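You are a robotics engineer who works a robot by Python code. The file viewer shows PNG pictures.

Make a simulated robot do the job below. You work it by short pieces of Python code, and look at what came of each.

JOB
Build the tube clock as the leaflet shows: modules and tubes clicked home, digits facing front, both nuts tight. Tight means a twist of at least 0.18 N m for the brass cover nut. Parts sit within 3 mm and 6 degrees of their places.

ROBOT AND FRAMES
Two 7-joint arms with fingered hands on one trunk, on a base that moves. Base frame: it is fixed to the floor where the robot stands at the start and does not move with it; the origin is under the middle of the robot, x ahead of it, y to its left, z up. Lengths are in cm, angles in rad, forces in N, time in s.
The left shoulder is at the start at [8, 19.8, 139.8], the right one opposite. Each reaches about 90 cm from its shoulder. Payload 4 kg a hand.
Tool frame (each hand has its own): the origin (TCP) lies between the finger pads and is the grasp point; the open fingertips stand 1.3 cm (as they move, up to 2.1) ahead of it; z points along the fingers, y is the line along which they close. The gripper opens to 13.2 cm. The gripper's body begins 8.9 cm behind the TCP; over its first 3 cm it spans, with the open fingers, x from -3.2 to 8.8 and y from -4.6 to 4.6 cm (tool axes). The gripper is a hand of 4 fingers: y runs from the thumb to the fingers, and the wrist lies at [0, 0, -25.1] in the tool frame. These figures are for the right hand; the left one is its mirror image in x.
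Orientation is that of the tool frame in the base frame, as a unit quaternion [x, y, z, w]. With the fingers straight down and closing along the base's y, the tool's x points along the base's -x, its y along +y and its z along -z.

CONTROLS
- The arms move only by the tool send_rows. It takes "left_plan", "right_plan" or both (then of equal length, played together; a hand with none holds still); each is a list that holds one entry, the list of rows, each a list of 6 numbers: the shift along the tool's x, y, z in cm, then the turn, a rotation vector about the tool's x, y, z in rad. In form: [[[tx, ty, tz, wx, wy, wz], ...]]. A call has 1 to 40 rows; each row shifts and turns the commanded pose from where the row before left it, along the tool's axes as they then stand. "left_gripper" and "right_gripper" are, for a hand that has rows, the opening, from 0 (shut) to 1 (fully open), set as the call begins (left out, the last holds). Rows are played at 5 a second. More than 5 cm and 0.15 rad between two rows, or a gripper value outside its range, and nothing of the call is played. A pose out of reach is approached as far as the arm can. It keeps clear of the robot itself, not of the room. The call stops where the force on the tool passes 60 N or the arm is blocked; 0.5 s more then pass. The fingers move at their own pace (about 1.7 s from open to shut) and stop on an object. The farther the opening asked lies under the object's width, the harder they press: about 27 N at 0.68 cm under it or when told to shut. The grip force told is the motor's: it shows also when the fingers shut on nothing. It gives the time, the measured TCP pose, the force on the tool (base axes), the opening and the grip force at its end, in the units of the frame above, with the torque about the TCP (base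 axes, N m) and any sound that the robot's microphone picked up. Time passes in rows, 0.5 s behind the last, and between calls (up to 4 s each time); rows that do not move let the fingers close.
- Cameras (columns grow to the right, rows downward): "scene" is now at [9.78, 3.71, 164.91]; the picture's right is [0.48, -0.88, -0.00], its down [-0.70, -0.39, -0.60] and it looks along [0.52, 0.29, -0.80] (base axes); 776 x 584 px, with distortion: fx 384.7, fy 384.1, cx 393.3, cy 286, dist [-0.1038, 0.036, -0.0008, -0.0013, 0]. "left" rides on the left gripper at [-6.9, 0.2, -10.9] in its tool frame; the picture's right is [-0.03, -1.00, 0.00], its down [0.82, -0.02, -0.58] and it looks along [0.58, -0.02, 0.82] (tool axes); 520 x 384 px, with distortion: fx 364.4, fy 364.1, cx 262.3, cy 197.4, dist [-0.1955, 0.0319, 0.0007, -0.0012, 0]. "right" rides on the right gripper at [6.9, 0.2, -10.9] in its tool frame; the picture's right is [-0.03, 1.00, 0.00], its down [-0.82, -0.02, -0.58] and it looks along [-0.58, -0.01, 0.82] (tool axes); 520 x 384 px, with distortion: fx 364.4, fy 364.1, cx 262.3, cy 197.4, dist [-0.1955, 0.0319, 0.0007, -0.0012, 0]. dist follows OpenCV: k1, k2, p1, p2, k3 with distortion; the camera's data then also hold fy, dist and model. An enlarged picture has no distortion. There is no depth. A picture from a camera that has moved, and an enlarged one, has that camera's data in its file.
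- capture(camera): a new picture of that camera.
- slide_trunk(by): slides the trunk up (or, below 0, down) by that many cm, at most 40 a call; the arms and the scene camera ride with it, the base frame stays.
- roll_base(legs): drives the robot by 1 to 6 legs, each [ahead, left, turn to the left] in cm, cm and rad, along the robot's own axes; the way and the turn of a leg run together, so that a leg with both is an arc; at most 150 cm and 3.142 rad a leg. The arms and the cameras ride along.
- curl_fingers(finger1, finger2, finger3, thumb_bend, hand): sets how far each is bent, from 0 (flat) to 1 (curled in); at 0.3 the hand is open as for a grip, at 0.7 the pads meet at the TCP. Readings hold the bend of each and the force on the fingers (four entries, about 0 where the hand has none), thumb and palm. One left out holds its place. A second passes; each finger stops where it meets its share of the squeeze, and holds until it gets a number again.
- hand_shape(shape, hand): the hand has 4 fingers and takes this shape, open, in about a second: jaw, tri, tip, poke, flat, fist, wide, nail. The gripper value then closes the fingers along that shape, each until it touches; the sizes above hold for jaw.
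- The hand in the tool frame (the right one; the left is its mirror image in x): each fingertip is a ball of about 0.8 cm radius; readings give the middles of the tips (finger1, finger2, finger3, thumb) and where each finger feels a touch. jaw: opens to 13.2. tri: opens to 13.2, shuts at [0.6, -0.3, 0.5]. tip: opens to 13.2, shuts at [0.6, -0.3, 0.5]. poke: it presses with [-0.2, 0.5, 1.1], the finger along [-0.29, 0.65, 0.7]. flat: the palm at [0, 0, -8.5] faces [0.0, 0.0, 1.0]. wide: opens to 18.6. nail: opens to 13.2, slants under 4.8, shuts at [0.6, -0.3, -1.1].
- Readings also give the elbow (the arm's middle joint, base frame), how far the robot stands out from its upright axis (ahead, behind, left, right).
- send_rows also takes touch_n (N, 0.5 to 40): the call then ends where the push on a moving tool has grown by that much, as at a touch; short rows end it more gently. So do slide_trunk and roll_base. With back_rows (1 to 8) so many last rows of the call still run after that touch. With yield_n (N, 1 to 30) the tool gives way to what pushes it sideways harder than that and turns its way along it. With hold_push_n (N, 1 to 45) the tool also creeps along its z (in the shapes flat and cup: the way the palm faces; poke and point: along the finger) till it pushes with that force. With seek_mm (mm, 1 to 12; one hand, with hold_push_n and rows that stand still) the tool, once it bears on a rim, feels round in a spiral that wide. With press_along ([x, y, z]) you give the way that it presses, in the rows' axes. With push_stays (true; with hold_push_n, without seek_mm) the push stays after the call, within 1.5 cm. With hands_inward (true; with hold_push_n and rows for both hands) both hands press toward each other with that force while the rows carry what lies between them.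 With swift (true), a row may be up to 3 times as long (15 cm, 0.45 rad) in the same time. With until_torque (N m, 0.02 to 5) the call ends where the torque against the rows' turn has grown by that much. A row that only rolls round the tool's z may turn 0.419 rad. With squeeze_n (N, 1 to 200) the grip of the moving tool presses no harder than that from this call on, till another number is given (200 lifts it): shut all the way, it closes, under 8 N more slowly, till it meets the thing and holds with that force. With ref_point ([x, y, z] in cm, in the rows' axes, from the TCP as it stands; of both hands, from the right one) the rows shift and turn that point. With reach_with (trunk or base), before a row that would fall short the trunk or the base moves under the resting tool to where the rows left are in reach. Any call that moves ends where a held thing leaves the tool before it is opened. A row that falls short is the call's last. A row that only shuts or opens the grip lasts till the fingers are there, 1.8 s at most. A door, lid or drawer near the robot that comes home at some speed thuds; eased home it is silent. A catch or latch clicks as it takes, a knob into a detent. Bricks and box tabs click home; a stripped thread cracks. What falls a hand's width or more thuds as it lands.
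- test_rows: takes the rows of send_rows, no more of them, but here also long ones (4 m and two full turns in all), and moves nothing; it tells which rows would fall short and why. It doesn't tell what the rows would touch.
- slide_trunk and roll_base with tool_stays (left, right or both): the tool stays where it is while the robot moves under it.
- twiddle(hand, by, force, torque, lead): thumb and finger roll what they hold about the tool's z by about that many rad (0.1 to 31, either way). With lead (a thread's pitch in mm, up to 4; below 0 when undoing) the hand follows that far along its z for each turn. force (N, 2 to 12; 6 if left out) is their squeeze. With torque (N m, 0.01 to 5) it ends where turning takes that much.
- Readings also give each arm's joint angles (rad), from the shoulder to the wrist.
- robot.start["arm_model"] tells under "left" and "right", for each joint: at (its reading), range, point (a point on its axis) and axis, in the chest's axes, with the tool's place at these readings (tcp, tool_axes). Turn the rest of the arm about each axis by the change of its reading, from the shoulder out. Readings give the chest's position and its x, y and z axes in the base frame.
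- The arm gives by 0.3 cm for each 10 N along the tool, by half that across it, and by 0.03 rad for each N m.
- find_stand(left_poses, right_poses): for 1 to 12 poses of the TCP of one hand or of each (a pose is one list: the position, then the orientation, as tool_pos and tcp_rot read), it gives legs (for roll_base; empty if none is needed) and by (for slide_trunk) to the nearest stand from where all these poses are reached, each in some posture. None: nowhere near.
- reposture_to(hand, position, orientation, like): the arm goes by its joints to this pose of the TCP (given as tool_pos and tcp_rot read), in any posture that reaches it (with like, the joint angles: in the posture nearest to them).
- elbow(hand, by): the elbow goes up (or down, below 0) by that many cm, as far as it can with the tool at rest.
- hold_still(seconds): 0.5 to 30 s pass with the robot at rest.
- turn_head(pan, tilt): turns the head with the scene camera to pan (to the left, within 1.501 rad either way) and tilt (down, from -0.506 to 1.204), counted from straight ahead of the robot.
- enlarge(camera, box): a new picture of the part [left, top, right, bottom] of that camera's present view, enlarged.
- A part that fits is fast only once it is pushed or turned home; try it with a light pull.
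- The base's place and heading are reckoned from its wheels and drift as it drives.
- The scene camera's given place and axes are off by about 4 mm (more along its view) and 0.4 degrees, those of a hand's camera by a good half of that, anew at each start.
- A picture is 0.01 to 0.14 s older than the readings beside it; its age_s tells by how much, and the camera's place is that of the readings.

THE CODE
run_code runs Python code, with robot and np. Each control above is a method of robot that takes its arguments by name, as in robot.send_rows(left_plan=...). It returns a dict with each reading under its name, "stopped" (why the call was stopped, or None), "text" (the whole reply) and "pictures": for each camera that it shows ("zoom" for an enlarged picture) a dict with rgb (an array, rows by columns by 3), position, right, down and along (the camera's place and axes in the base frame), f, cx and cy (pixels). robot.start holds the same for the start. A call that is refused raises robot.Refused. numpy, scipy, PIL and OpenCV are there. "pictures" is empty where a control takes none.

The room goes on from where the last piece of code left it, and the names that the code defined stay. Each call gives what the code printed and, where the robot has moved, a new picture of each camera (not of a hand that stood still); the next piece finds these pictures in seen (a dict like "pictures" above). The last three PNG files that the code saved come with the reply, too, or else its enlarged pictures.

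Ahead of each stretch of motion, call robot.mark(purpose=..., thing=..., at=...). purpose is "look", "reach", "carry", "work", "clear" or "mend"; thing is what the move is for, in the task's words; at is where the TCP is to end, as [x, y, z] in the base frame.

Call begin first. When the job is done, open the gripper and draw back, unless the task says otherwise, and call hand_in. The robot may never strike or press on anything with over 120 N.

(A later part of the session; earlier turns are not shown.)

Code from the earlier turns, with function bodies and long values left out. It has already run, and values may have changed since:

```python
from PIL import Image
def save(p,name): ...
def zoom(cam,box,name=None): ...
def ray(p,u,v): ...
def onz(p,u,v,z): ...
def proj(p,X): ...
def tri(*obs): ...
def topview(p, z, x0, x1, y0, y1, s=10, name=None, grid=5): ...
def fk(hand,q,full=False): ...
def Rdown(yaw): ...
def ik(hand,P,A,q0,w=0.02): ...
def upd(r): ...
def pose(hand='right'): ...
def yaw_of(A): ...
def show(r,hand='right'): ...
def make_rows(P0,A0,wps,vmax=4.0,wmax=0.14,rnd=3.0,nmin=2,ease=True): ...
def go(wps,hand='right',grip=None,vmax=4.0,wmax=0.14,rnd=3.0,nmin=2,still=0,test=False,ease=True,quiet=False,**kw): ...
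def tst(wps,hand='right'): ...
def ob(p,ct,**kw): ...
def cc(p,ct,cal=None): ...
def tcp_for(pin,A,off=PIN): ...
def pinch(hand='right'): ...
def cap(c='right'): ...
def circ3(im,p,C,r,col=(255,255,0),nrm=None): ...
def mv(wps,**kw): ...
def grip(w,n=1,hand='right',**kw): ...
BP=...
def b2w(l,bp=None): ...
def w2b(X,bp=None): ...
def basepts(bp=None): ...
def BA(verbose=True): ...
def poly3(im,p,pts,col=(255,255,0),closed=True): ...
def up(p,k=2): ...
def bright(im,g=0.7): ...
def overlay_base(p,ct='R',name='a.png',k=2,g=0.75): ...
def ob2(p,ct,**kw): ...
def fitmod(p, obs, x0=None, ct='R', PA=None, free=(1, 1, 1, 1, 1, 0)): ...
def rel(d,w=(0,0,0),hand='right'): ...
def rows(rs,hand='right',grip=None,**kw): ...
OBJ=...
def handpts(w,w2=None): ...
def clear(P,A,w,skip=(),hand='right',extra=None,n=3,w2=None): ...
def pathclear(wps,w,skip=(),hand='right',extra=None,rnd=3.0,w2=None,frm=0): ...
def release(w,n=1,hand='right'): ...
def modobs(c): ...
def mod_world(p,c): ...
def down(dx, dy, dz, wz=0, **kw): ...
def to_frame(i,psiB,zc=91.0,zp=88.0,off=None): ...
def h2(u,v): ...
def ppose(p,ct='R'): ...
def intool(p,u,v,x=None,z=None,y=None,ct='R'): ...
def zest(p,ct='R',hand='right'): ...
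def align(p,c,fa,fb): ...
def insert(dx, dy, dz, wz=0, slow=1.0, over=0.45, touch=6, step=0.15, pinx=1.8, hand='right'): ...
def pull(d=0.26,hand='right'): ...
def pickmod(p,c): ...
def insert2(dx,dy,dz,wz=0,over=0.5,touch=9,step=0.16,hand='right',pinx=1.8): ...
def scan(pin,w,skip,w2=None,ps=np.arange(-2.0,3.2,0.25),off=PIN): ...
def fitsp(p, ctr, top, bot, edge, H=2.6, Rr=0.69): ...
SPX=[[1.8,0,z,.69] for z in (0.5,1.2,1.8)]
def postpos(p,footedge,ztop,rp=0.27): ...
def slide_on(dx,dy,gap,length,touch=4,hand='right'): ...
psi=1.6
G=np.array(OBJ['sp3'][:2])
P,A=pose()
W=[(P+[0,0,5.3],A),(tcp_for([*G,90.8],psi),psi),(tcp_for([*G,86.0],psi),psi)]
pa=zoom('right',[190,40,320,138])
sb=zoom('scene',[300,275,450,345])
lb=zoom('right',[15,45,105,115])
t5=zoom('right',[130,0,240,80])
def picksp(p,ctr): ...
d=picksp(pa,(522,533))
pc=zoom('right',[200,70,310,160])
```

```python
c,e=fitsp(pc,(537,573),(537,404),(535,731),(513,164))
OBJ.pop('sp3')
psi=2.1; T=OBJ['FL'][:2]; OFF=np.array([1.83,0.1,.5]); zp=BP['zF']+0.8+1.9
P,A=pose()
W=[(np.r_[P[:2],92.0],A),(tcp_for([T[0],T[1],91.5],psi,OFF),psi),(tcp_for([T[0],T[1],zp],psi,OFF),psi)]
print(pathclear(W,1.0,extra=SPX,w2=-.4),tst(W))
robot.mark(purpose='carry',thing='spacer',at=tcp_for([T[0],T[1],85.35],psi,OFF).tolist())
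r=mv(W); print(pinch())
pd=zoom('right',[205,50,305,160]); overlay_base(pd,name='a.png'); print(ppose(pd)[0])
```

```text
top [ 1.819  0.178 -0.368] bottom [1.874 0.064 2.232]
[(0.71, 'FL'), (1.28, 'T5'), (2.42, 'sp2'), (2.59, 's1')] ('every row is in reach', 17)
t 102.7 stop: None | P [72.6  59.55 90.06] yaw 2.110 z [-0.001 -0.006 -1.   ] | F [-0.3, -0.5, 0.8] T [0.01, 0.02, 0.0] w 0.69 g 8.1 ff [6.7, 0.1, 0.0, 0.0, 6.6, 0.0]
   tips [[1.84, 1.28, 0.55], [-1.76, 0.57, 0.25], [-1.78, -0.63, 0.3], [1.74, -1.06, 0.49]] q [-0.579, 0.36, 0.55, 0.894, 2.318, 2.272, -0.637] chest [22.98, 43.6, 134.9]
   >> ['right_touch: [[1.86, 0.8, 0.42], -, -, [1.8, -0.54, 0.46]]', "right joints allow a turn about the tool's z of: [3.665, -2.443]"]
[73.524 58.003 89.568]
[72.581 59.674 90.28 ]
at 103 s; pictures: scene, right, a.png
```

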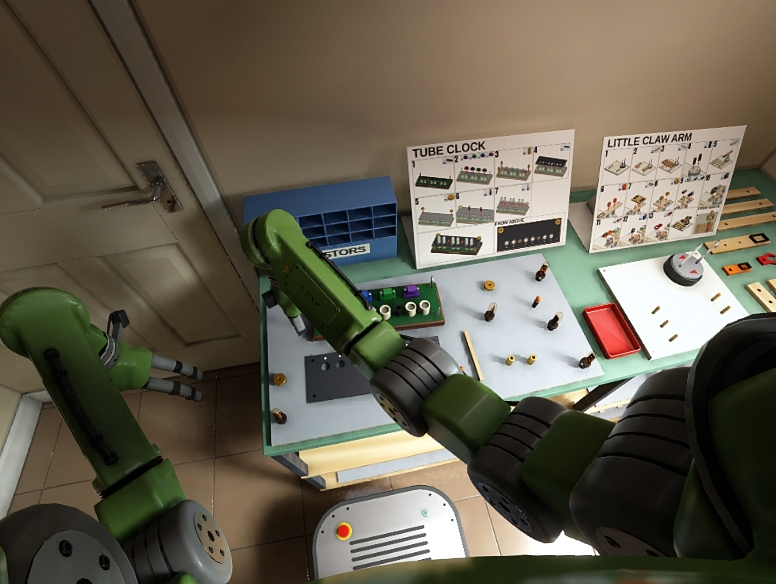

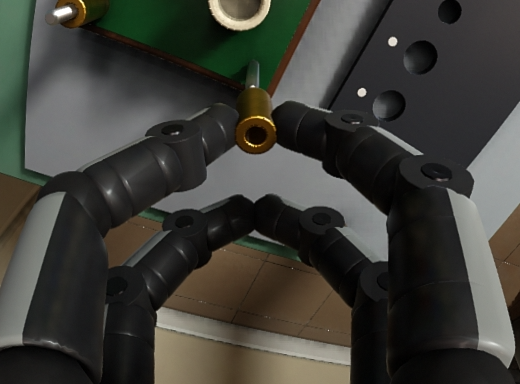

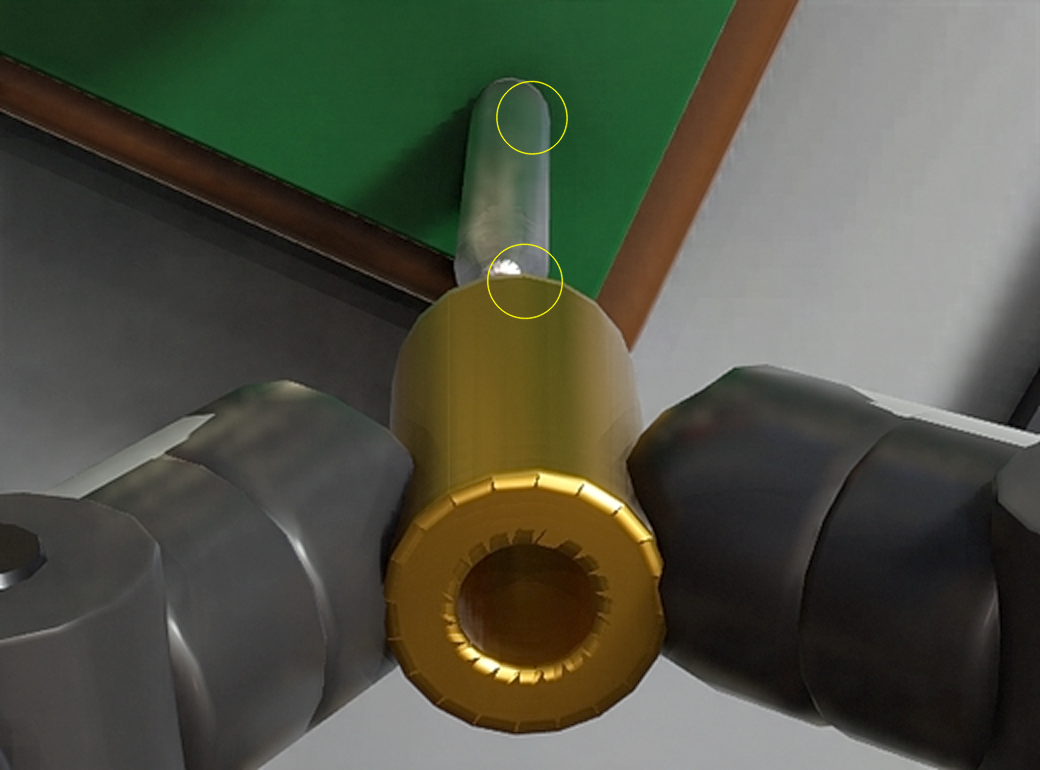

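```python
c,e=fitsp(pd,(526,607),(527,470),(525,734),(513,274))
t=postpos(pd,(511,78),BP['zF'])
d=t-e; print(d)
```

```text
top [ 1.804  0.139 -0.293] bottom [1.873 0.055 2.307]
foot [ 2.233 -0.054  6.748] top [ 2.238 -0.043  3.157]
[ 0.365 -0.098  0.851]
at 103 s; pictures: none, as the robot has not moved
```

```python
def slide_on(d,length,lean=(0,0),touch=4,hand='right'):
    dx,dy,gap=d
    P,A=pose(hand); dn=A.T@np.array([0,0,-1.])
    steps=[.1,.15]+[.25]*int(np.ceil((gap+.2)/.25)); k=len(steps); rest=gap+length-sum(steps)-0.35
    n=max(1,int(np.ceil(rest/.5))); steps+=[rest/n]*n+[.2,.15,.15,.12,.12]
    rs=[np.r_[dn*s,0,0,0] for s in steps]; rs[0][:2]+=[dx*.6,dy*.6]; rs[1][:2]+=[dx*.4,dy*.4]
    for i in range(k,k+n): rs[i][:2]+=np.array(lean)/n
    return rows(rs,hand=hand,touch_n=touch)
r=slide_on([0.34,-0.09,0.85],BP['zF']-BP['zb'],lean=(e-c)[:2]*0.7)
ph=zoom('right',[190,30,320,160],'a.png')
```

```text
t 106.7 stop: stopped in row 17 (right hand): the force on the tool changed by as much as was asked; the commanded pose now lies on the row's line, as far along as the tool got | P [72.77 59.27 85.94] yaw 2.110 z [-0.001 -0.006 -1.   ] | F [0.5, -0.1, 1.9] T [-0.01, 0.05, 0.03] w 0.73 g 7.8 ff [7.3, 0.0, 0.0, 0.1, 7.2, 0.0]
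   tips [[1.84, 1.28, 0.55], [-1.76, 0.57, 0.25], [-1.78, -0.63, 0.3], [1.87, -1.0, 0.49]] q [-0.571, 0.398, 0.428, 0.871, 2.421, 2.101, -0.539] chest [22.97, 43.59, 134.9]
   >> ['right_touch: [[1.88, 0.83, 0.58], -, -, [1.92, -0.41, 0.48]]', "right joints allow a turn about the tool's z of: [3.491, -2.618]", "stopped in row 17 (right hand): the force on the tool changed by as much as was asked; the commanded pose now lies on the row's line, as far along as the tool got"]
at 107 s; pictures: scene, right, a.png
```

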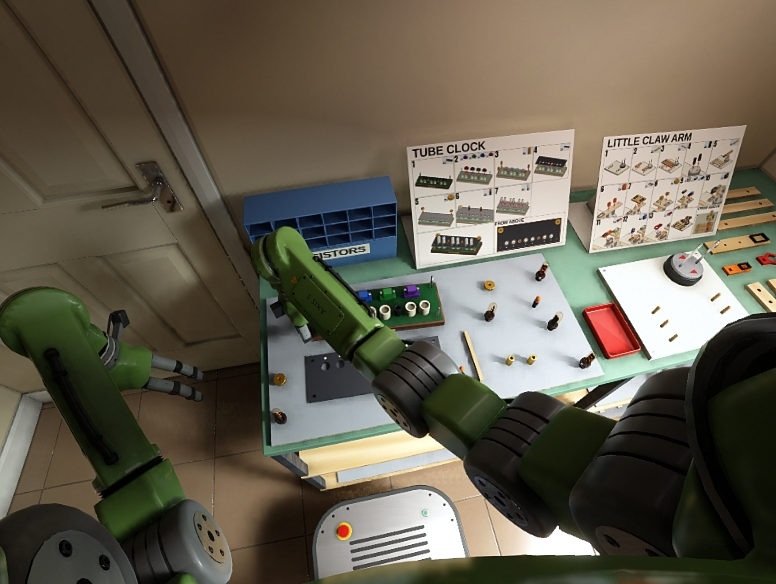

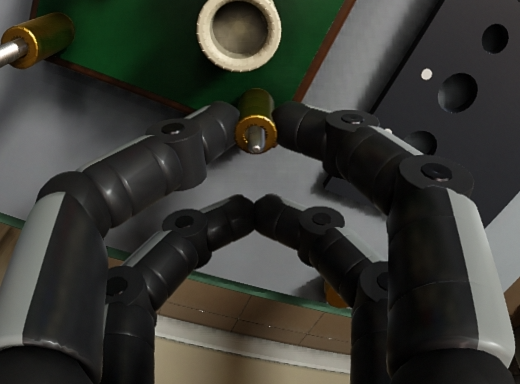

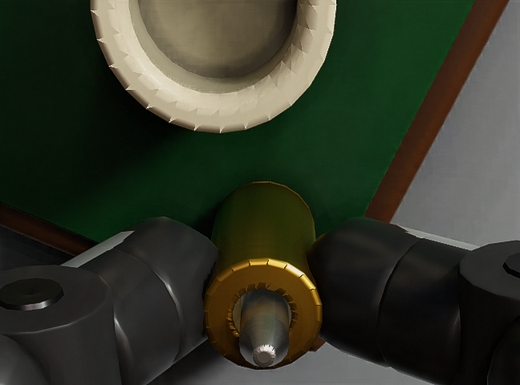

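```python
OBJ['FLs']=(*OBJ['FL'][:2],.7,86.05)
for k in ('sp1','sp2'): print(k,scan([*OBJ[k][:2],83.15],2.3,[k],ps=np.arange(-2.2,0.6,0.2)))
print('sp1 after',scan([*OBJ['sp1'][:2],83.15],2.3,['sp1','sp2'],ps=np.arange(-2.2,0.6,0.2)))
def yawpath(p0,y0,p1,y1,n=None):
    n=n or int(np.ceil(abs(y1-y0)/1.4)); 
    return [(np.array(p0)+(np.array(p1)-np.array(p0))*t,y0+(y1-y0)*t) for t in np.linspace(0,1,n+1)[1:]]
psi=-1.0; G=np.array(OBJ['sp2'][:2]); P,A=pose(); y0=yaw_of(A)
W=[(P+[0,0,5.2],y0)]+yawpath(P+[0,0,5.2],y0,tcp_for([*G,90.5],psi),psi)+[(tcp_for([*G,86.0],psi),psi)]
print(pathclear(W,2.3,skip=['FLs'],rnd=2.2),go(W,test=True,wmax=0.28,rnd=2.2))
```

```text
sp1 -2.20:-0.9 -2.00:-0.7 -1.80:-0.0 -1.60:0.7 -1.40:-0.1 -1.20:-0.7 -1.00:-0.9 -0.80:-0.7 -0.60:-0.0 -0.40:0.7 -0.20:0.3 0.00:0.2 0.20:0.4 0.40:0.8
sp2 -2.20:2.3 -2.00:2.9 -1.80:2.4 -1.60:2.3 -1.40:2.6 -1.20:2.8 -1.00:2.3 -0.80:1.7 -0.60:1.1 -0.40:0.7 -0.20:0.3 0.00:0.2 0.20:0.4 0.40:0.5
sp1 after -2.20:4.8 -2.00:5.5 -1.80:5.0 -1.60:4.5 -1.40:4.2 -1.20:4.3 -1.00:3.5 -0.80:3.1 -0.60:3.1 -0.40:3.6 -0.20:4.4 0.00:5.0 0.20:4.4 0.40:4.1
[(0.75, 'FL'), (1.52, 'sp2'), (1.6, 's1'), (3.06, 'sp1')] ('every row is in reach\nright fingertips at the last pose, as now bent (base frame): [[65.0, 12.3, 85.7], [66.3, 8.8, 85.9], [65.3, 8.2, 85.9], [63.0, 11.1, 85.7]]', 17)
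at 107 s; pictures: scene
```

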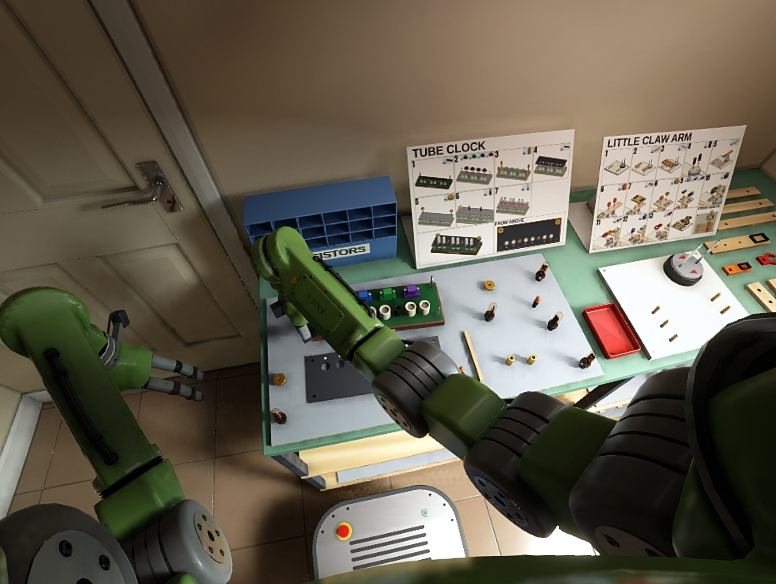

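```python
robot.mark(purpose='clear',thing='spacer',at=(P+[0,0,5.2]).tolist())
r=release(2.3)
robot.mark(purpose='reach',thing='spacer',at=tcp_for([*G,83.15],psi).tolist())
try:
    r=mv(W,rnd=2.2,wmax=0.26)
except robot.Refused as ex:
    print('refused',ex); r=mv(W,rnd=2.2,wmax=0.145)
print(pinch())
pa=zoom('right',[190,40,320,138]); save(up(pa),'a.png')
```

```text
t 107.9 stop: None | P [72.76 59.26 85.89] yaw 2.110 z [-0.001 -0.006 -1.   ] | F [-0.6, 0.2, 0.3] T [-0.01, 0.02, -0.01] w 2.09 g 0.1 ff [0.0, 0.0, 0.0, 0.1, 0.0, 0.0]
   tips [[1.87, 1.85, 0.57], [-1.77, 1.82, 0.51], [-1.76, -1.82, 0.57], [1.88, -1.8, 0.51]] q [-0.571, 0.398, 0.428, 0.873, 2.423, 2.1, -0.539] chest [22.97, 43.59, 134.9]
   >> ["right joints allow a turn about the tool's z of: [3.491, -2.618]"]
refused row 3 steps farther than a row can; nothing moved
t 114.1 stop: None | P [65.06  9.95 86.13] yaw -1.002 z [ 0.003  0.005 -1.   ] | F [-0.7, 0.7, -0.8] T [-0.01, 0.0, -0.03] w 2.22 g 0.1 ff [0.0, 0.0, 0.1, 0.0, 0.0, 0.0]
   tips [[1.71, 1.95, 0.54], [-1.75, 1.93, 0.47], [-1.85, -1.9, 0.58], [1.88, -1.8, 0.51]] q [0.599, -0.117, 0.337, 1.742, 2.112, 2.566, 1.089] chest [22.88, 43.52, 135.42]
   >> ["right joints allow a turn about the tool's z of: [1.92, -4.363]"]
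[64.091 11.469 85.635]
at 114 s; pictures: scene, right, a.png
```

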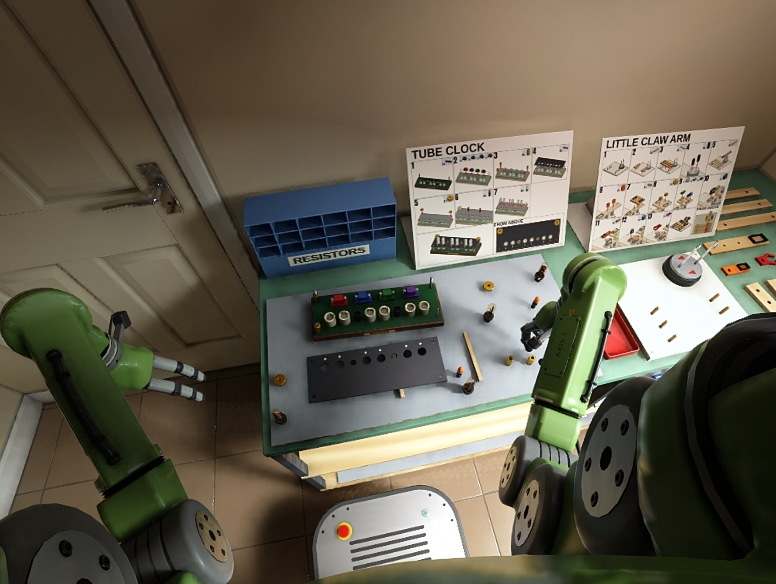

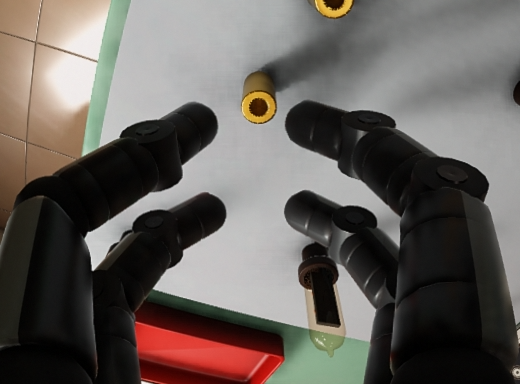

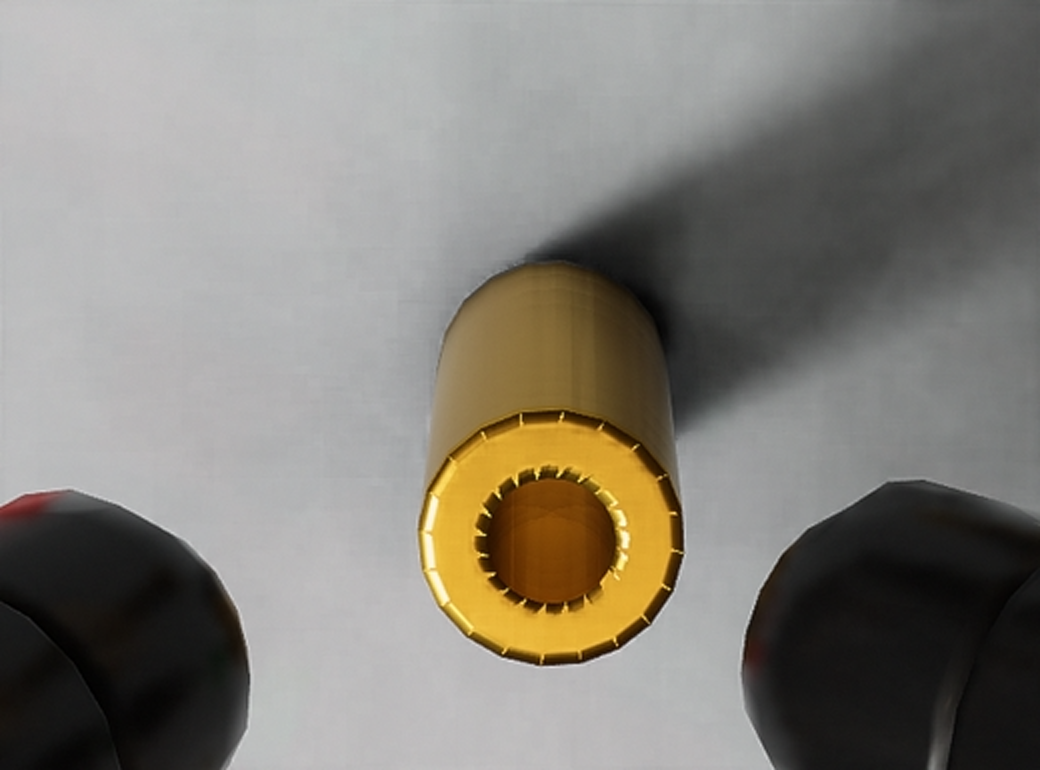

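```python
def picksp(p,ctr):
    z=zest(p)-83.85; c=intool(p,*h2(*ctr),z=z); P,A=ppose(p); c=c+(A.T@np.array([0,0,-1.]))*0.7
    print('spacer',c); return c[0]-1.83,c[1]-0.09,c[2]-0.45
d=picksp(pa,(552,538))
r=down(*d)
r=grip(0.4,squeeze_n=8)
assert min(r['right_finger forces'][0],r['right_finger forces'][4])>3
OBJ.pop('sp2')
psi=-1.15; T=OBJ['BR'][:2]; OFF=np.array([1.83,0.1,.5]); zp=BP['zB']+0.8+1.9
P,A=pose()
W=[(np.r_[P[:2],92.0],A),(tcp_for([T[0],T[1],zp+1.1],psi,OFF),psi),(tcp_for([T[0],T[1],zp],psi,OFF),psi)]
print(pathclear(W,1.0,extra=SPX,w2=-.4),tst(W))
robot.mark(purpose='carry',thing='spacer',at=tcp_for([T[0],T[1],85.35],psi,OFF).tolist())
r=mv(W); print(pinch())
pd=zoom('right',[205,50,305,160]); overlay_base(pd,name='a.png'); print(ppose(pd)[0])
```

```text
spacer [1.768 0.219 3.029]
t 115.1 stop: None | P [65.05 10.04 83.61] yaw -1.004 z [ 0.001  0.006 -1.   ] | F [0.2, 0.0, -0.3] T [-0.01, 0.03, 0.01] w 2.22 g 0.0 ff [0.0, 0.0, 0.1, 0.0, 0.0, 0.0]
   tips [[1.71, 1.95, 0.54], [-1.75, 1.93, 0.47], [-1.85, -1.9, 0.58], [1.88, -1.8, 0.51]] q [0.595, -0.086, 0.248, 1.747, 2.194, 2.459, 1.175] chest [22.9, 43.38, 134.66]
   >> ["right joints allow a turn about the tool's z of: [1.745, -4.363]"]
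t 116.2 stop: None | P [65.07 10.04 83.61] yaw -1.003 z [ 0.005  0.004 -1.   ] | F [-0.2, 0.1, -0.3] T [0.03, 0.0, -0.01] w 0.74 g 8.1 ff [4.6, 0.1, 0.0, 0.0, 4.6, 0.0]
   tips [[1.79, 1.25, 0.46], [-1.83, 0.65, 0.31], [-1.74, -0.64, 0.23], [1.88, -1.09, 0.54]] q [0.595, -0.086, 0.248, 1.747, 2.194, 2.457, 1.176] chest [22.91, 43.38, 134.66]
   >> ['right_touch: [[1.56, 0.7, 0.49], -, -, [1.69, -0.43, 0.47]]', "right joints allow a turn about the tool's z of: [1.745, -4.363]"]
[(0.71, 'BR'), (2.0, 'T3'), (2.46, 'sp1'), (3.79, 'T6')] ('every row is in reach', 11)
t 119.1 stop: None | P [84.39 30.08 90.99] yaw -1.148 z [-0.006 -0.006 -1.   ] | F [-1.2, -0.3, -0.4] T [-0.02, 0.02, -0.01] w 0.62 g 7.6 ff [6.3, 0.0, 0.0, 0.0, 6.5, 0.0]
   tips [[1.75, 1.2, 0.5], [-1.81, 0.51, 0.3], [-1.86, -0.73, 0.18], [1.95, -1.06, 0.52]] q [0.047, 0.511, 0.133, 1.29, 2.138, 2.519, 1.817] chest [22.89, 43.54, 134.59]
   >> ['right_touch: [[1.63, 0.6, 0.52], -, -, [1.62, -0.45, 0.53]]', "right joints allow a turn about the tool's z of: [1.047, -5.236]"]
[83.648 31.718 90.485]
[84.395 30.147 91.129]
at 119 s; pictures: scene, right, a.png
```

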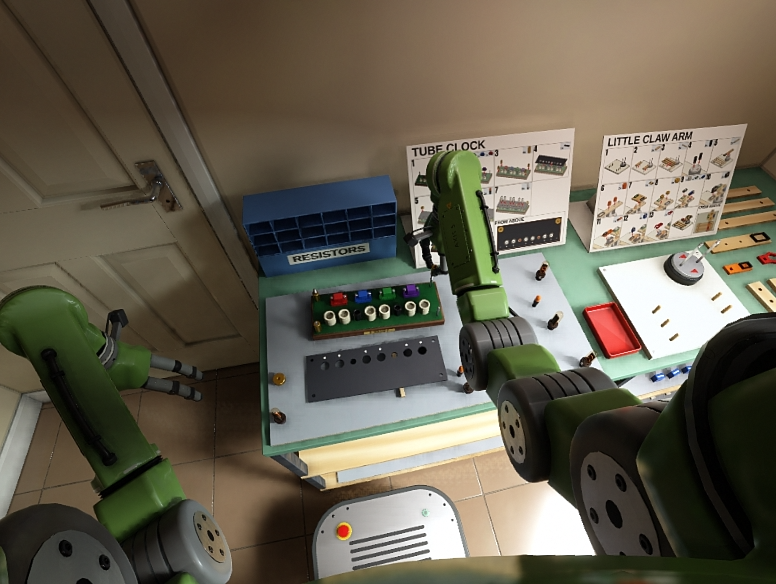

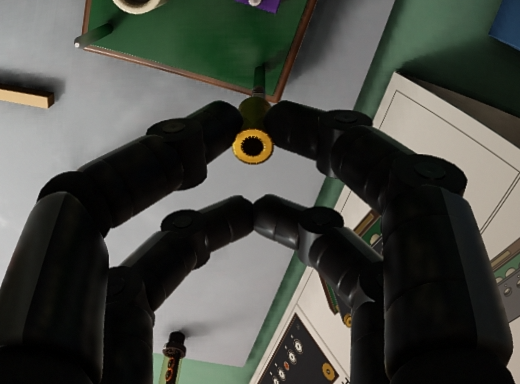

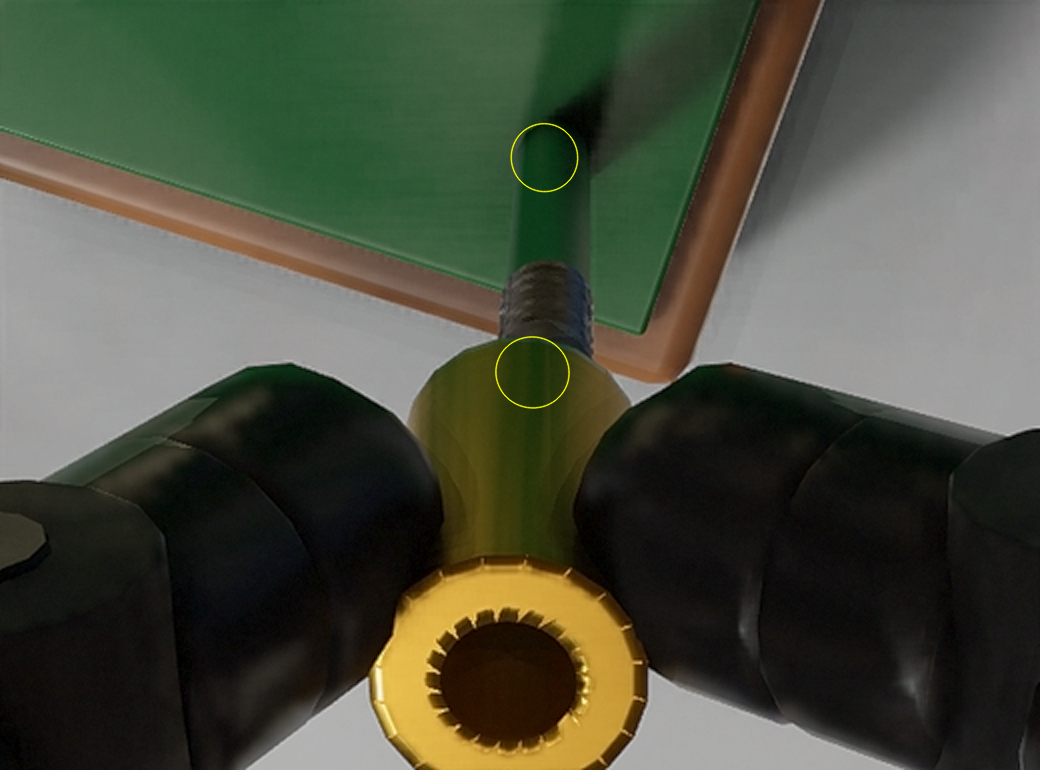

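```python
pd=zoom('right',[200,55,310,172]); q=up(pd); q['rgb']=bright(q['rgb'],0.55); save(q,'a.png')
```

```text
at 119 s; pictures: a.png
```

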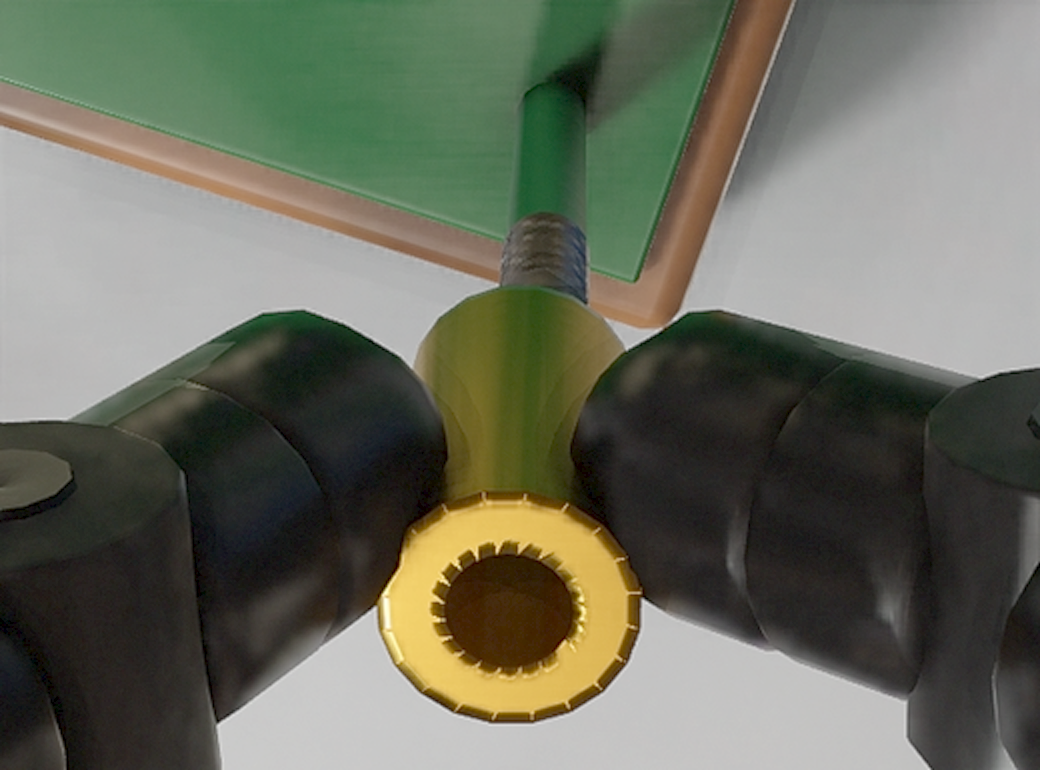

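```python
c,e=fitsp(pd,(510,609),(511,490),(510,723),(523,286))
t=postpos(pd,(553,83),BP['zB'])
d=t-e; print(d)
print(intool(pd,*h2(544,290),z=3.6))
```

```text
top [1.246 0.029 0.024] bottom [1.401 0.087 2.624]
foot [1.681 0.231 7.638] top [1.664 0.204 3.157]
[0.263 0.117 0.533]
[1.718 0.191 3.6  ]
at 119 s; pictures: none, as the robot has not moved
```

```python
from scipy.optimize import brentq
def fitsp2(p,left,right,top,bot,edge,H=2.6,Rr=0.695):
    z=brentq(lambda z:np.linalg.norm(intool(p,*h2(*left),z=z)-intool(p,*h2(*right),z=z))-2*Rr,-3,6)
    c=(intool(p,*h2(*top),z=z)+intool(p,*h2(*bot),z=z))/2; c[1]=((intool(p,*h2(*left),z=z)+intool(p,*h2(*right),z=z))/2)[1]
    e=intool(p,*h2(*edge),z=z+H); e[0]-=Rr
    print('top',c,'bottom',e,'len',np.linalg.norm(intool(p,*h2(*top),z=z)-intool(p,*h2(*bot),z=z))); return c,e
c,e=fitsp2(pd,(377,610),(642,605),(511,490),(510,723),(523,286))
d=t-e; print(d)
```

```text
top [ 1.329  0.033 -0.139] bottom [1.454 0.092 2.461] len 1.3594756416701694
[0.21  0.112 0.696]
at 119 s; pictures: none, as the robot has not moved
```

```python
r=slide_on([0.2,0.11,0.7],BP['zB']-BP['zb'],lean=(0.06,0.03))
ph=zoom('right',[190,30,320,200],'a.png')
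```

```text
t 120.9 stop: stopped in row 7 (right hand): the held thing left the tool; the commanded pose is now the measured one | P [84.41 30.16 89.95] yaw -1.146 z [-0.003 -0.005 -1.   ] | F [-0.2, 0.3, 0.9] T [0.0, -0.01, 0.01] w 0.32 g 0.0 ff [0.1, 0.0, 0.0, 0.1, 0.0, 0.1]
   tips [[1.75, 1.03, 0.44], [-1.85, 0.96, 0.51], [-1.83, -0.98, 0.43], [1.95, -1.06, 0.52]] q [0.044, 0.52, 0.101, 1.283, 2.19, 2.452, 1.873] chest [22.9, 43.57, 134.59]
   >> ["right joints allow a turn about the tool's z of: [1.047, -5.061]", 'stopped in row 7 (right hand): the held thing left the tool; the commanded pose is now the measured one']
at 121 s; pictures: scene, right, a.png
```

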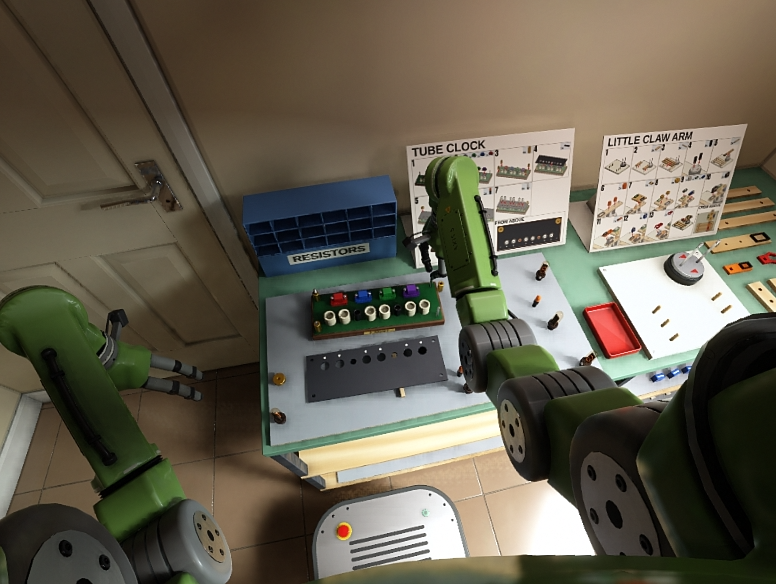

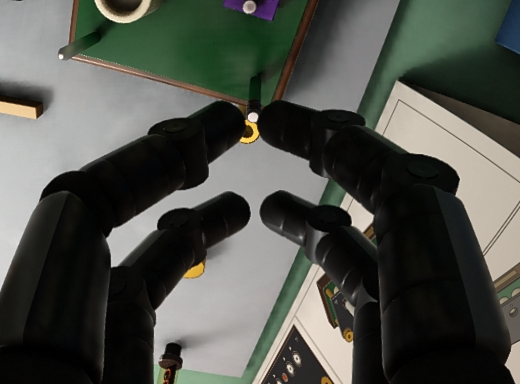

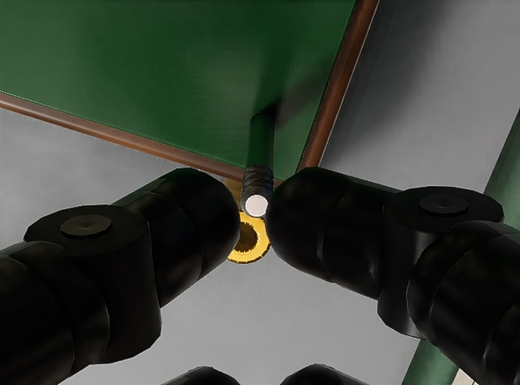

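```python
sa=zoom('scene',[410,255,480,310],'a.png')
pa=zoom('right',[205,85,295,160]); q=up(pa); q['rgb']=bright(q['rgb'],0.6); save(q,'b.png')
```

```text
at 121 s; pictures: a.png, b.png
```

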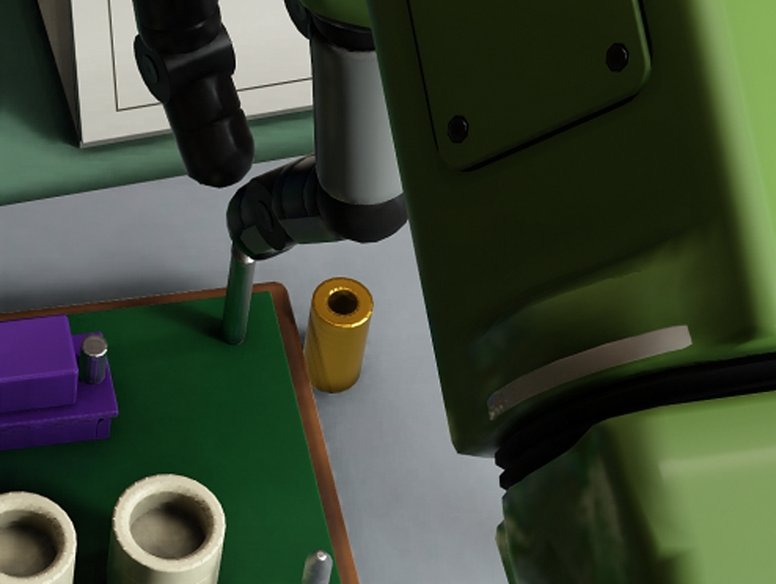

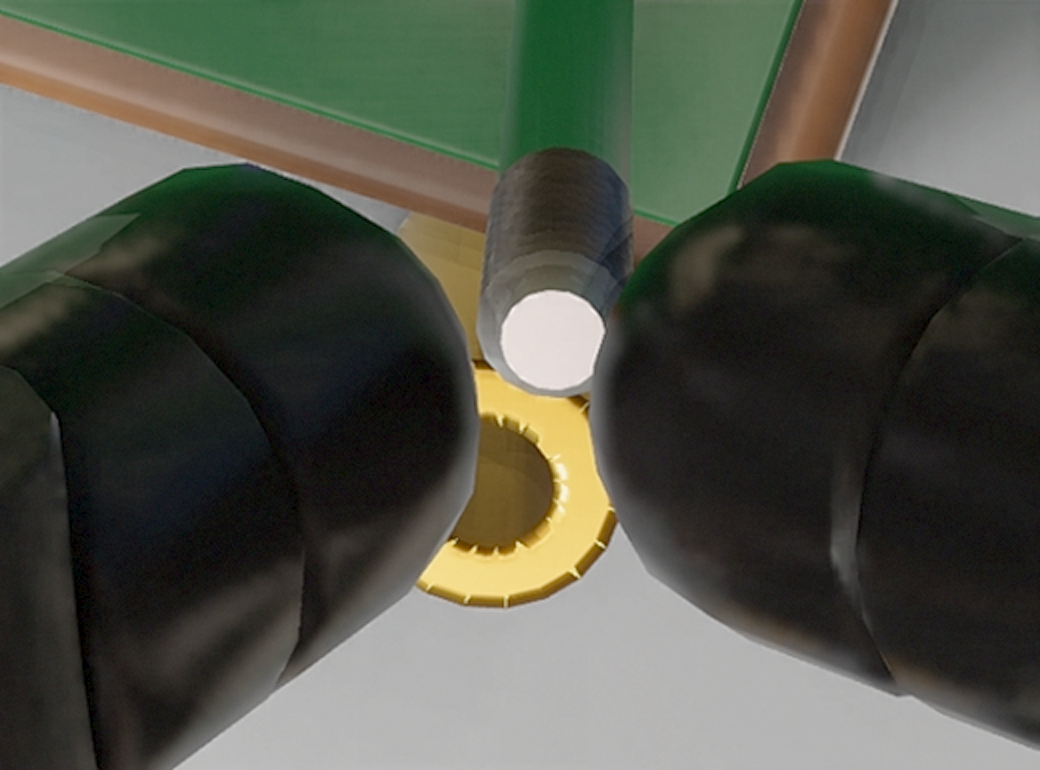

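```python
print(tri((cc(sa,'S'),343,302),(cc(pa,'R'),*h2(495,485))))
X1=onz(cc(sa,'S'),343,302,83.85);X2=onz(cc(pa,'R'),*h2(495,485),83.85);print(X1,X2,w2b(X1),w2b(X2))
z=zest(pa);print('post top in tool',intool(pa,*h2(553,339),z=z-BP['zB']), 'spacer in tool',intool(pa,*h2(495,485),z=z-83.85))
print('post flat dia',np.linalg.norm(intool(pa,*h2(501,339),z=z-BP['zB'])-intool(pa,*h2(606,339),z=z-BP['zB'])),'thread dia',np.linalg.norm(intool(pa,*h2(477,320),z=z-BP['zB']+.15)-intool(pa,*h2(630,320),z=z-BP['zB']+.15)))
for uv in [(0,55),(480,232)]: print('base edge',w2b(onz(cc(pa,'R'),*h2(*uv),83.0)))
for uv in [(272,284),(290,290),(352,580)]: print('base edge S',w2b(onz(cc(sa,'S'),*uv,83.1)))
```

```text
(array([84.378, 29.135, 83.7  ]), [0.06, 0.06])
[84.316 29.111 83.85 ] [84.332 29.261 83.85 ] [  6.447 -16.005  83.85 ] [  6.476 -15.857  83.85 ]
post top in tool [ 1.466 -0.011  2.061] spacer in tool [-0.997 -0.505  6.114]
post flat dia 0.3996198430113687 thread dia 0.5871482420625402
base edge [  3.531 -14.779  83.   ]
base edge [  6.079 -14.915  83.   ]
base edge S [  7.656 -14.68   83.1  ]
base edge S [  7.435 -15.055  83.1  ]
base edge S [ -0.301 -14.865  83.1  ]
at 121 s; pictures: none, as the robot has not moved
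```

```python
G=(X1[:2]+X2[:2])/2; psi=-1.42
robot.mark(purpose='mend',thing='spacer',at=tcp_for([*G,83.3],psi).tolist())
W=[(tcp_for([*G,89.3],psi),psi),(tcp_for([*G,85.3],psi),psi)]
print(pathclear(W,2.3,rnd=1.0))
r=mv(W,grip=2.3,vmax=1.6,rnd=1.0); print(pinch())
pa=zoom('right',[170,40,340,168]); q=up(pa); q['rgb']=bright(q['rgb'],0.6); save(q,'a.png')
```

```text
[(1.3, 'BR'), (3.89, 'FR'), (4.26, 's8'), (4.41, 'm4')]
t 122.5 stop: None | P [84.59 27.47 85.79] yaw -1.424 z [ 0.003  0.    -1.   ] | F [0.5, 0.2, 0.7] T [0.02, -0.01, -0.01] w 2.25 g 0.1 ff [0.0, 0.1, 0.0, 0.0, 0.1, 0.1]
   tips [[1.89, 1.9, 0.52], [-1.86, 1.84, 0.51], [-1.81, -1.94, 0.49], [1.93, -2.03, 0.44]] q [0.099, 0.534, 0.009, 1.253, 2.337, 2.248, 2.234] chest [22.9, 43.54, 134.59]
   >> ["right joints allow a turn about the tool's z of: [0.698, -5.236]"]
[84.327 29.251 85.29 ]
at 122 s; pictures: scene, right, a.png
```

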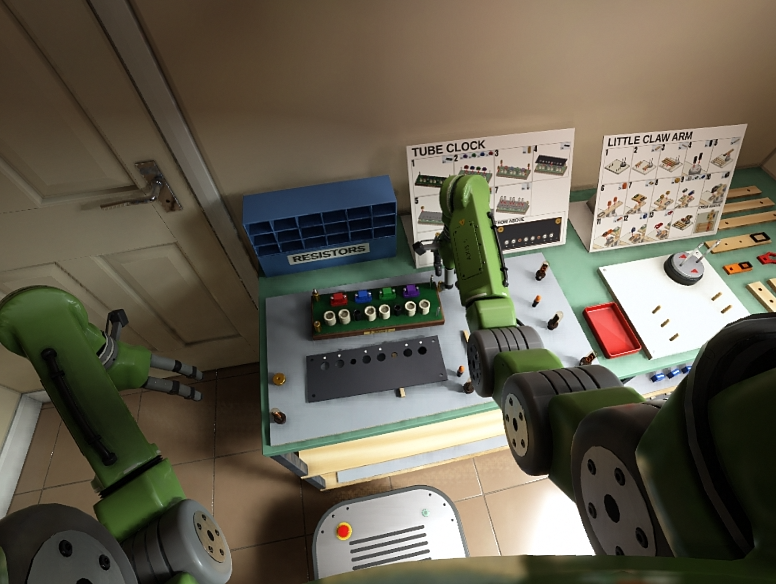

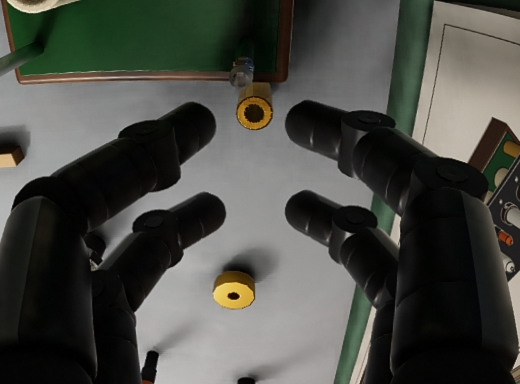

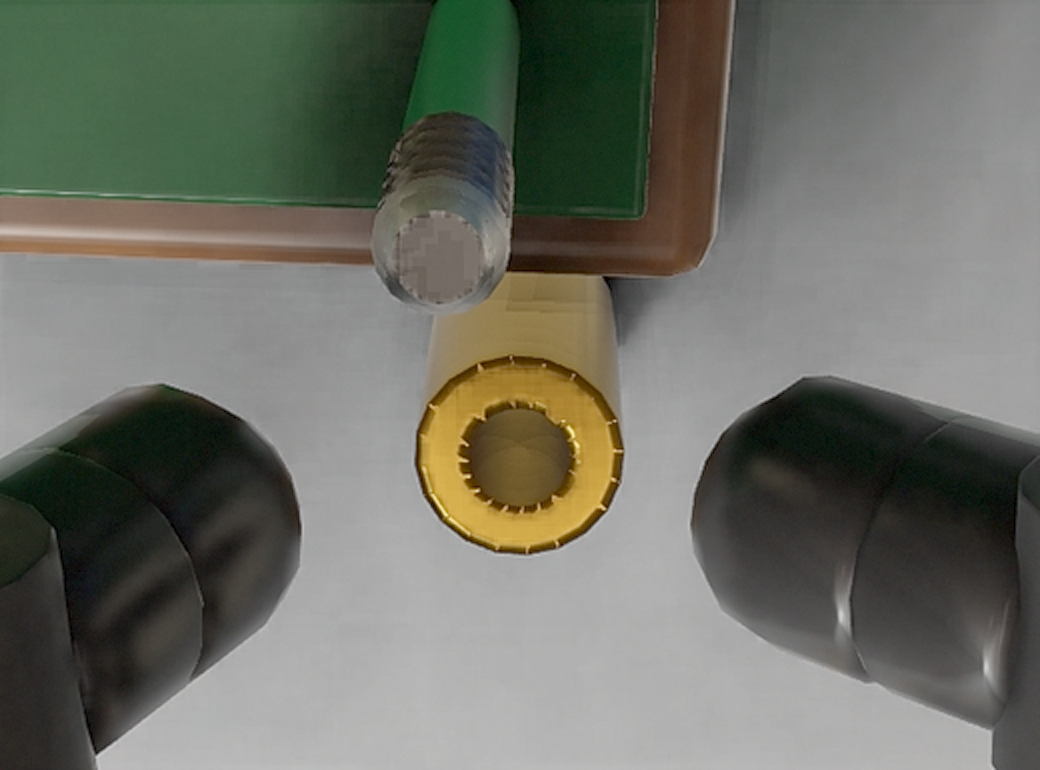

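```python
def ring(p,left,right,top,bot,zt=83.85,Rr=0.695,dz=0.7):
    zs=brentq(lambda z:np.linalg.norm(intool(p,*h2(*left),z=z)-intool(p,*h2(*right),z=z))-2*Rr,-4,9)
    zh=zest(p)-zt; z=(zs+zh)/2
    c=(intool(p,*h2(*top),z=z)+intool(p,*h2(*bot),z=z))/2; c[1]=((intool(p,*h2(*left),z=z)+intool(p,*h2(*right),z=z))/2)[1]
    print('z by size %.2f by height %.2f'%(zs,zh),c); return c
c=ring(pa,(415,455),(623,452),(520,356),(520,555))
print('base edge in tool',intool(pa,*h2(200,258),z=zest(pa)-83.0),intool(pa,*h2(680,274),z=zest(pa)-83.0))
nr=zoom('right',[195,255,275,320])
r=down(c[0]-1.82,c[1]-0.07,c[2]+0.6-0.45,touch_n=3)
pb=zoom('right',[195,75,315,165]); q=up(pb); q['rgb']=bright(q['rgb'],0.6); save(q,'a.png')
```

```text
z by size 2.15 by height 1.99 [1.612 0.048 2.066]
base edge in tool [ 2.76  -2.045  2.837] [2.564 1.147 2.837]
t 123.8 stop: None | P [84.66 27.26 83.45] yaw -1.422 z [ 0.003  0.    -1.   ] | F [-0.3, -1.0, -0.9] T [-0.02, 0.02, -0.02] w 2.25 g 0.1 ff [0.0, 0.0, 0.0, 0.0, 0.0, 0.0]
   tips [[1.89, 1.9, 0.52], [-1.86, 1.84, 0.51], [-1.81, -1.94, 0.49], [1.93, -2.03, 0.44]] q [0.103, 0.545, -0.028, 1.21, 2.403, 2.138, 2.297] chest [22.91, 43.55, 134.59]
   >> ["right joints allow a turn about the tool's z of: [0.698, -5.236]"]
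at 124 s; pictures: scene, right, a.png
```

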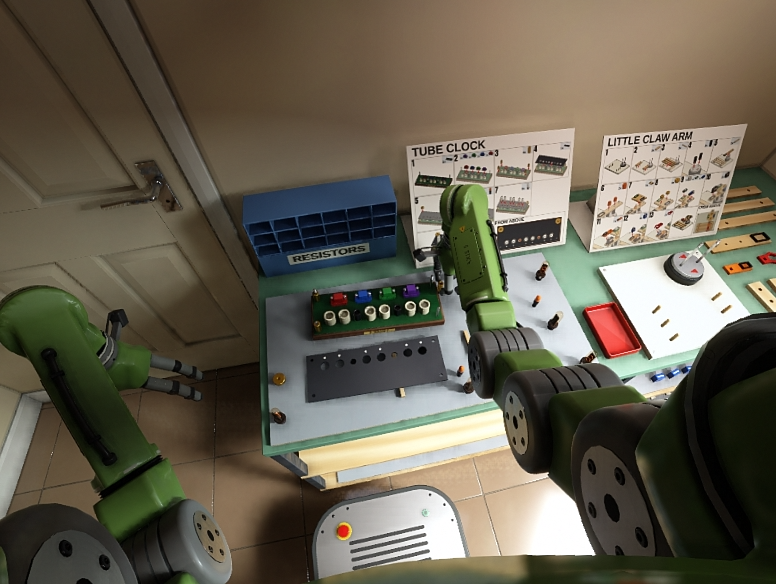

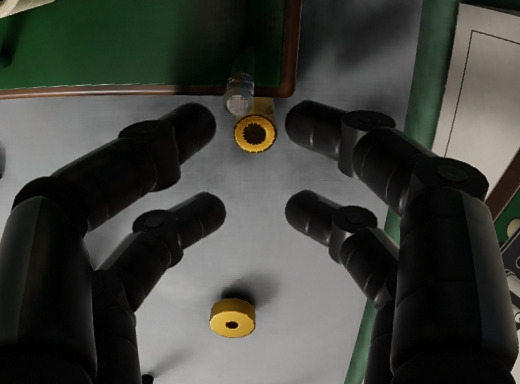

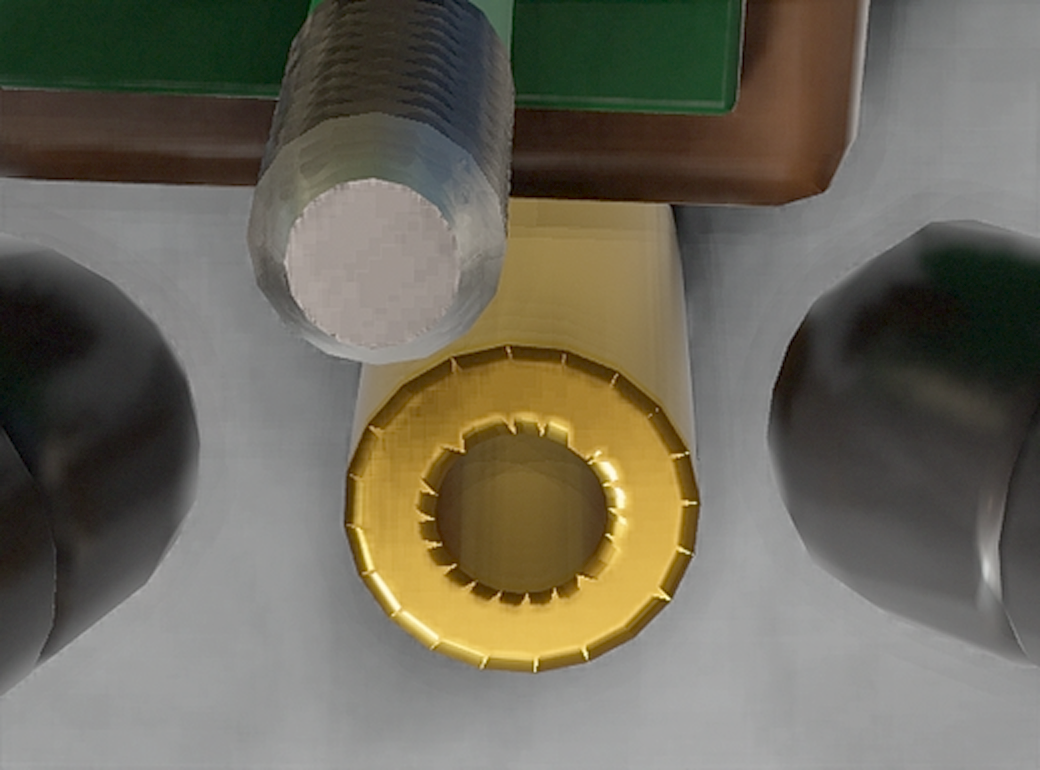

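```python
c=ring(pb,(345,505),(700,505),(523,345),(523,673))
print(intool(pb,*h2(0,445),z=0.5),intool(pb,*h2(966,420),z=0.5))
```

```text
z by size -0.14 by height -0.35 [ 1.832  0.123 -0.245]
[ 1.852 -2.033  0.5  ] [1.85  1.918 0.5  ]
at 124 s; pictures: none, as the robot has not moved
```

```python
r=grip(0.4,squeeze_n=9)
assert min(r['right_finger forces'][0],r['right_finger forces'][4])>3
T=OBJ['BR'][:2]; OFF=np.array([1.85,0.1,.5]); zp=BP['zB']+0.8+1.9
P,A=pose(); psi=-1.4
W=[(np.r_[P[:2],zp+0.7],A),(tcp_for([T[0],T[1],zp],psi,OFF),psi)]
print(pathclear(W,1.0,extra=SPX,w2=-.4,rnd=0.8),tst(W))
r=mv(W,vmax=2.2,rnd=0.8); print(pinch())
pd=zoom('right',[200,55,310,172]); q=up(pd); q['rgb']=bright(q['rgb'],0.55); save(q,'a.png')
```

```text
t 125.0 stop: None | P [84.66 27.25 83.45] yaw -1.422 z [ 0.003  0.    -1.   ] | F [-0.1, -0.3, -0.1] T [-0.01, 0.05, 0.02] w 0.96 g 8.7 ff [7.8, 0.0, 0.1, 0.0, 7.8, 0.1]
   tips [[1.74, 1.29, 0.45], [-1.88, 0.64, 0.19], [-1.8, -0.58, 0.19], [1.9, -1.09, 0.54]] q [0.103, 0.545, -0.028, 1.211, 2.403, 2.138, 2.297] chest [22.92, 43.55, 134.59]
   >> ['right_touch: [[1.91, 0.69, 0.46], -, -, [1.8, -0.62, 0.5]]', "right joints allow a turn about the tool's z of: [0.698, -5.236]"]
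[(0.71, 'BR'), (3.45, 'FR'), (4.09, 's8'), (4.13, 'm4')] ('every row is in reach', 5)
t 127.0 stop: None | P [84.03 29.78 91.14] yaw -1.399 z [-0.004  0.001 -1.   ] | F [-0.6, 0.0, -1.0] T [0.02, 0.0, 0.01] w 0.9 g 8.8 ff [7.7, 0.1, 0.1, 0.0, 7.7, 0.1]
   tips [[1.74, 1.29, 0.45], [-1.88, 0.64, 0.19], [-1.75, -0.57, 0.23], [1.9, -1.09, 0.54]] q [0.052, 0.496, 0.138, 1.314, 2.126, 2.543, 2.049] chest [22.91, 43.55, 134.59]
   >> ['right_touch: [[1.84, 0.69, 0.55], -, -, [1.75, -0.6, 0.58]]', "right joints allow a turn about the tool's z of: [0.873, -5.236]"]
[83.721 31.554 90.643]
at 127 s; pictures: scene, right, a.png
```

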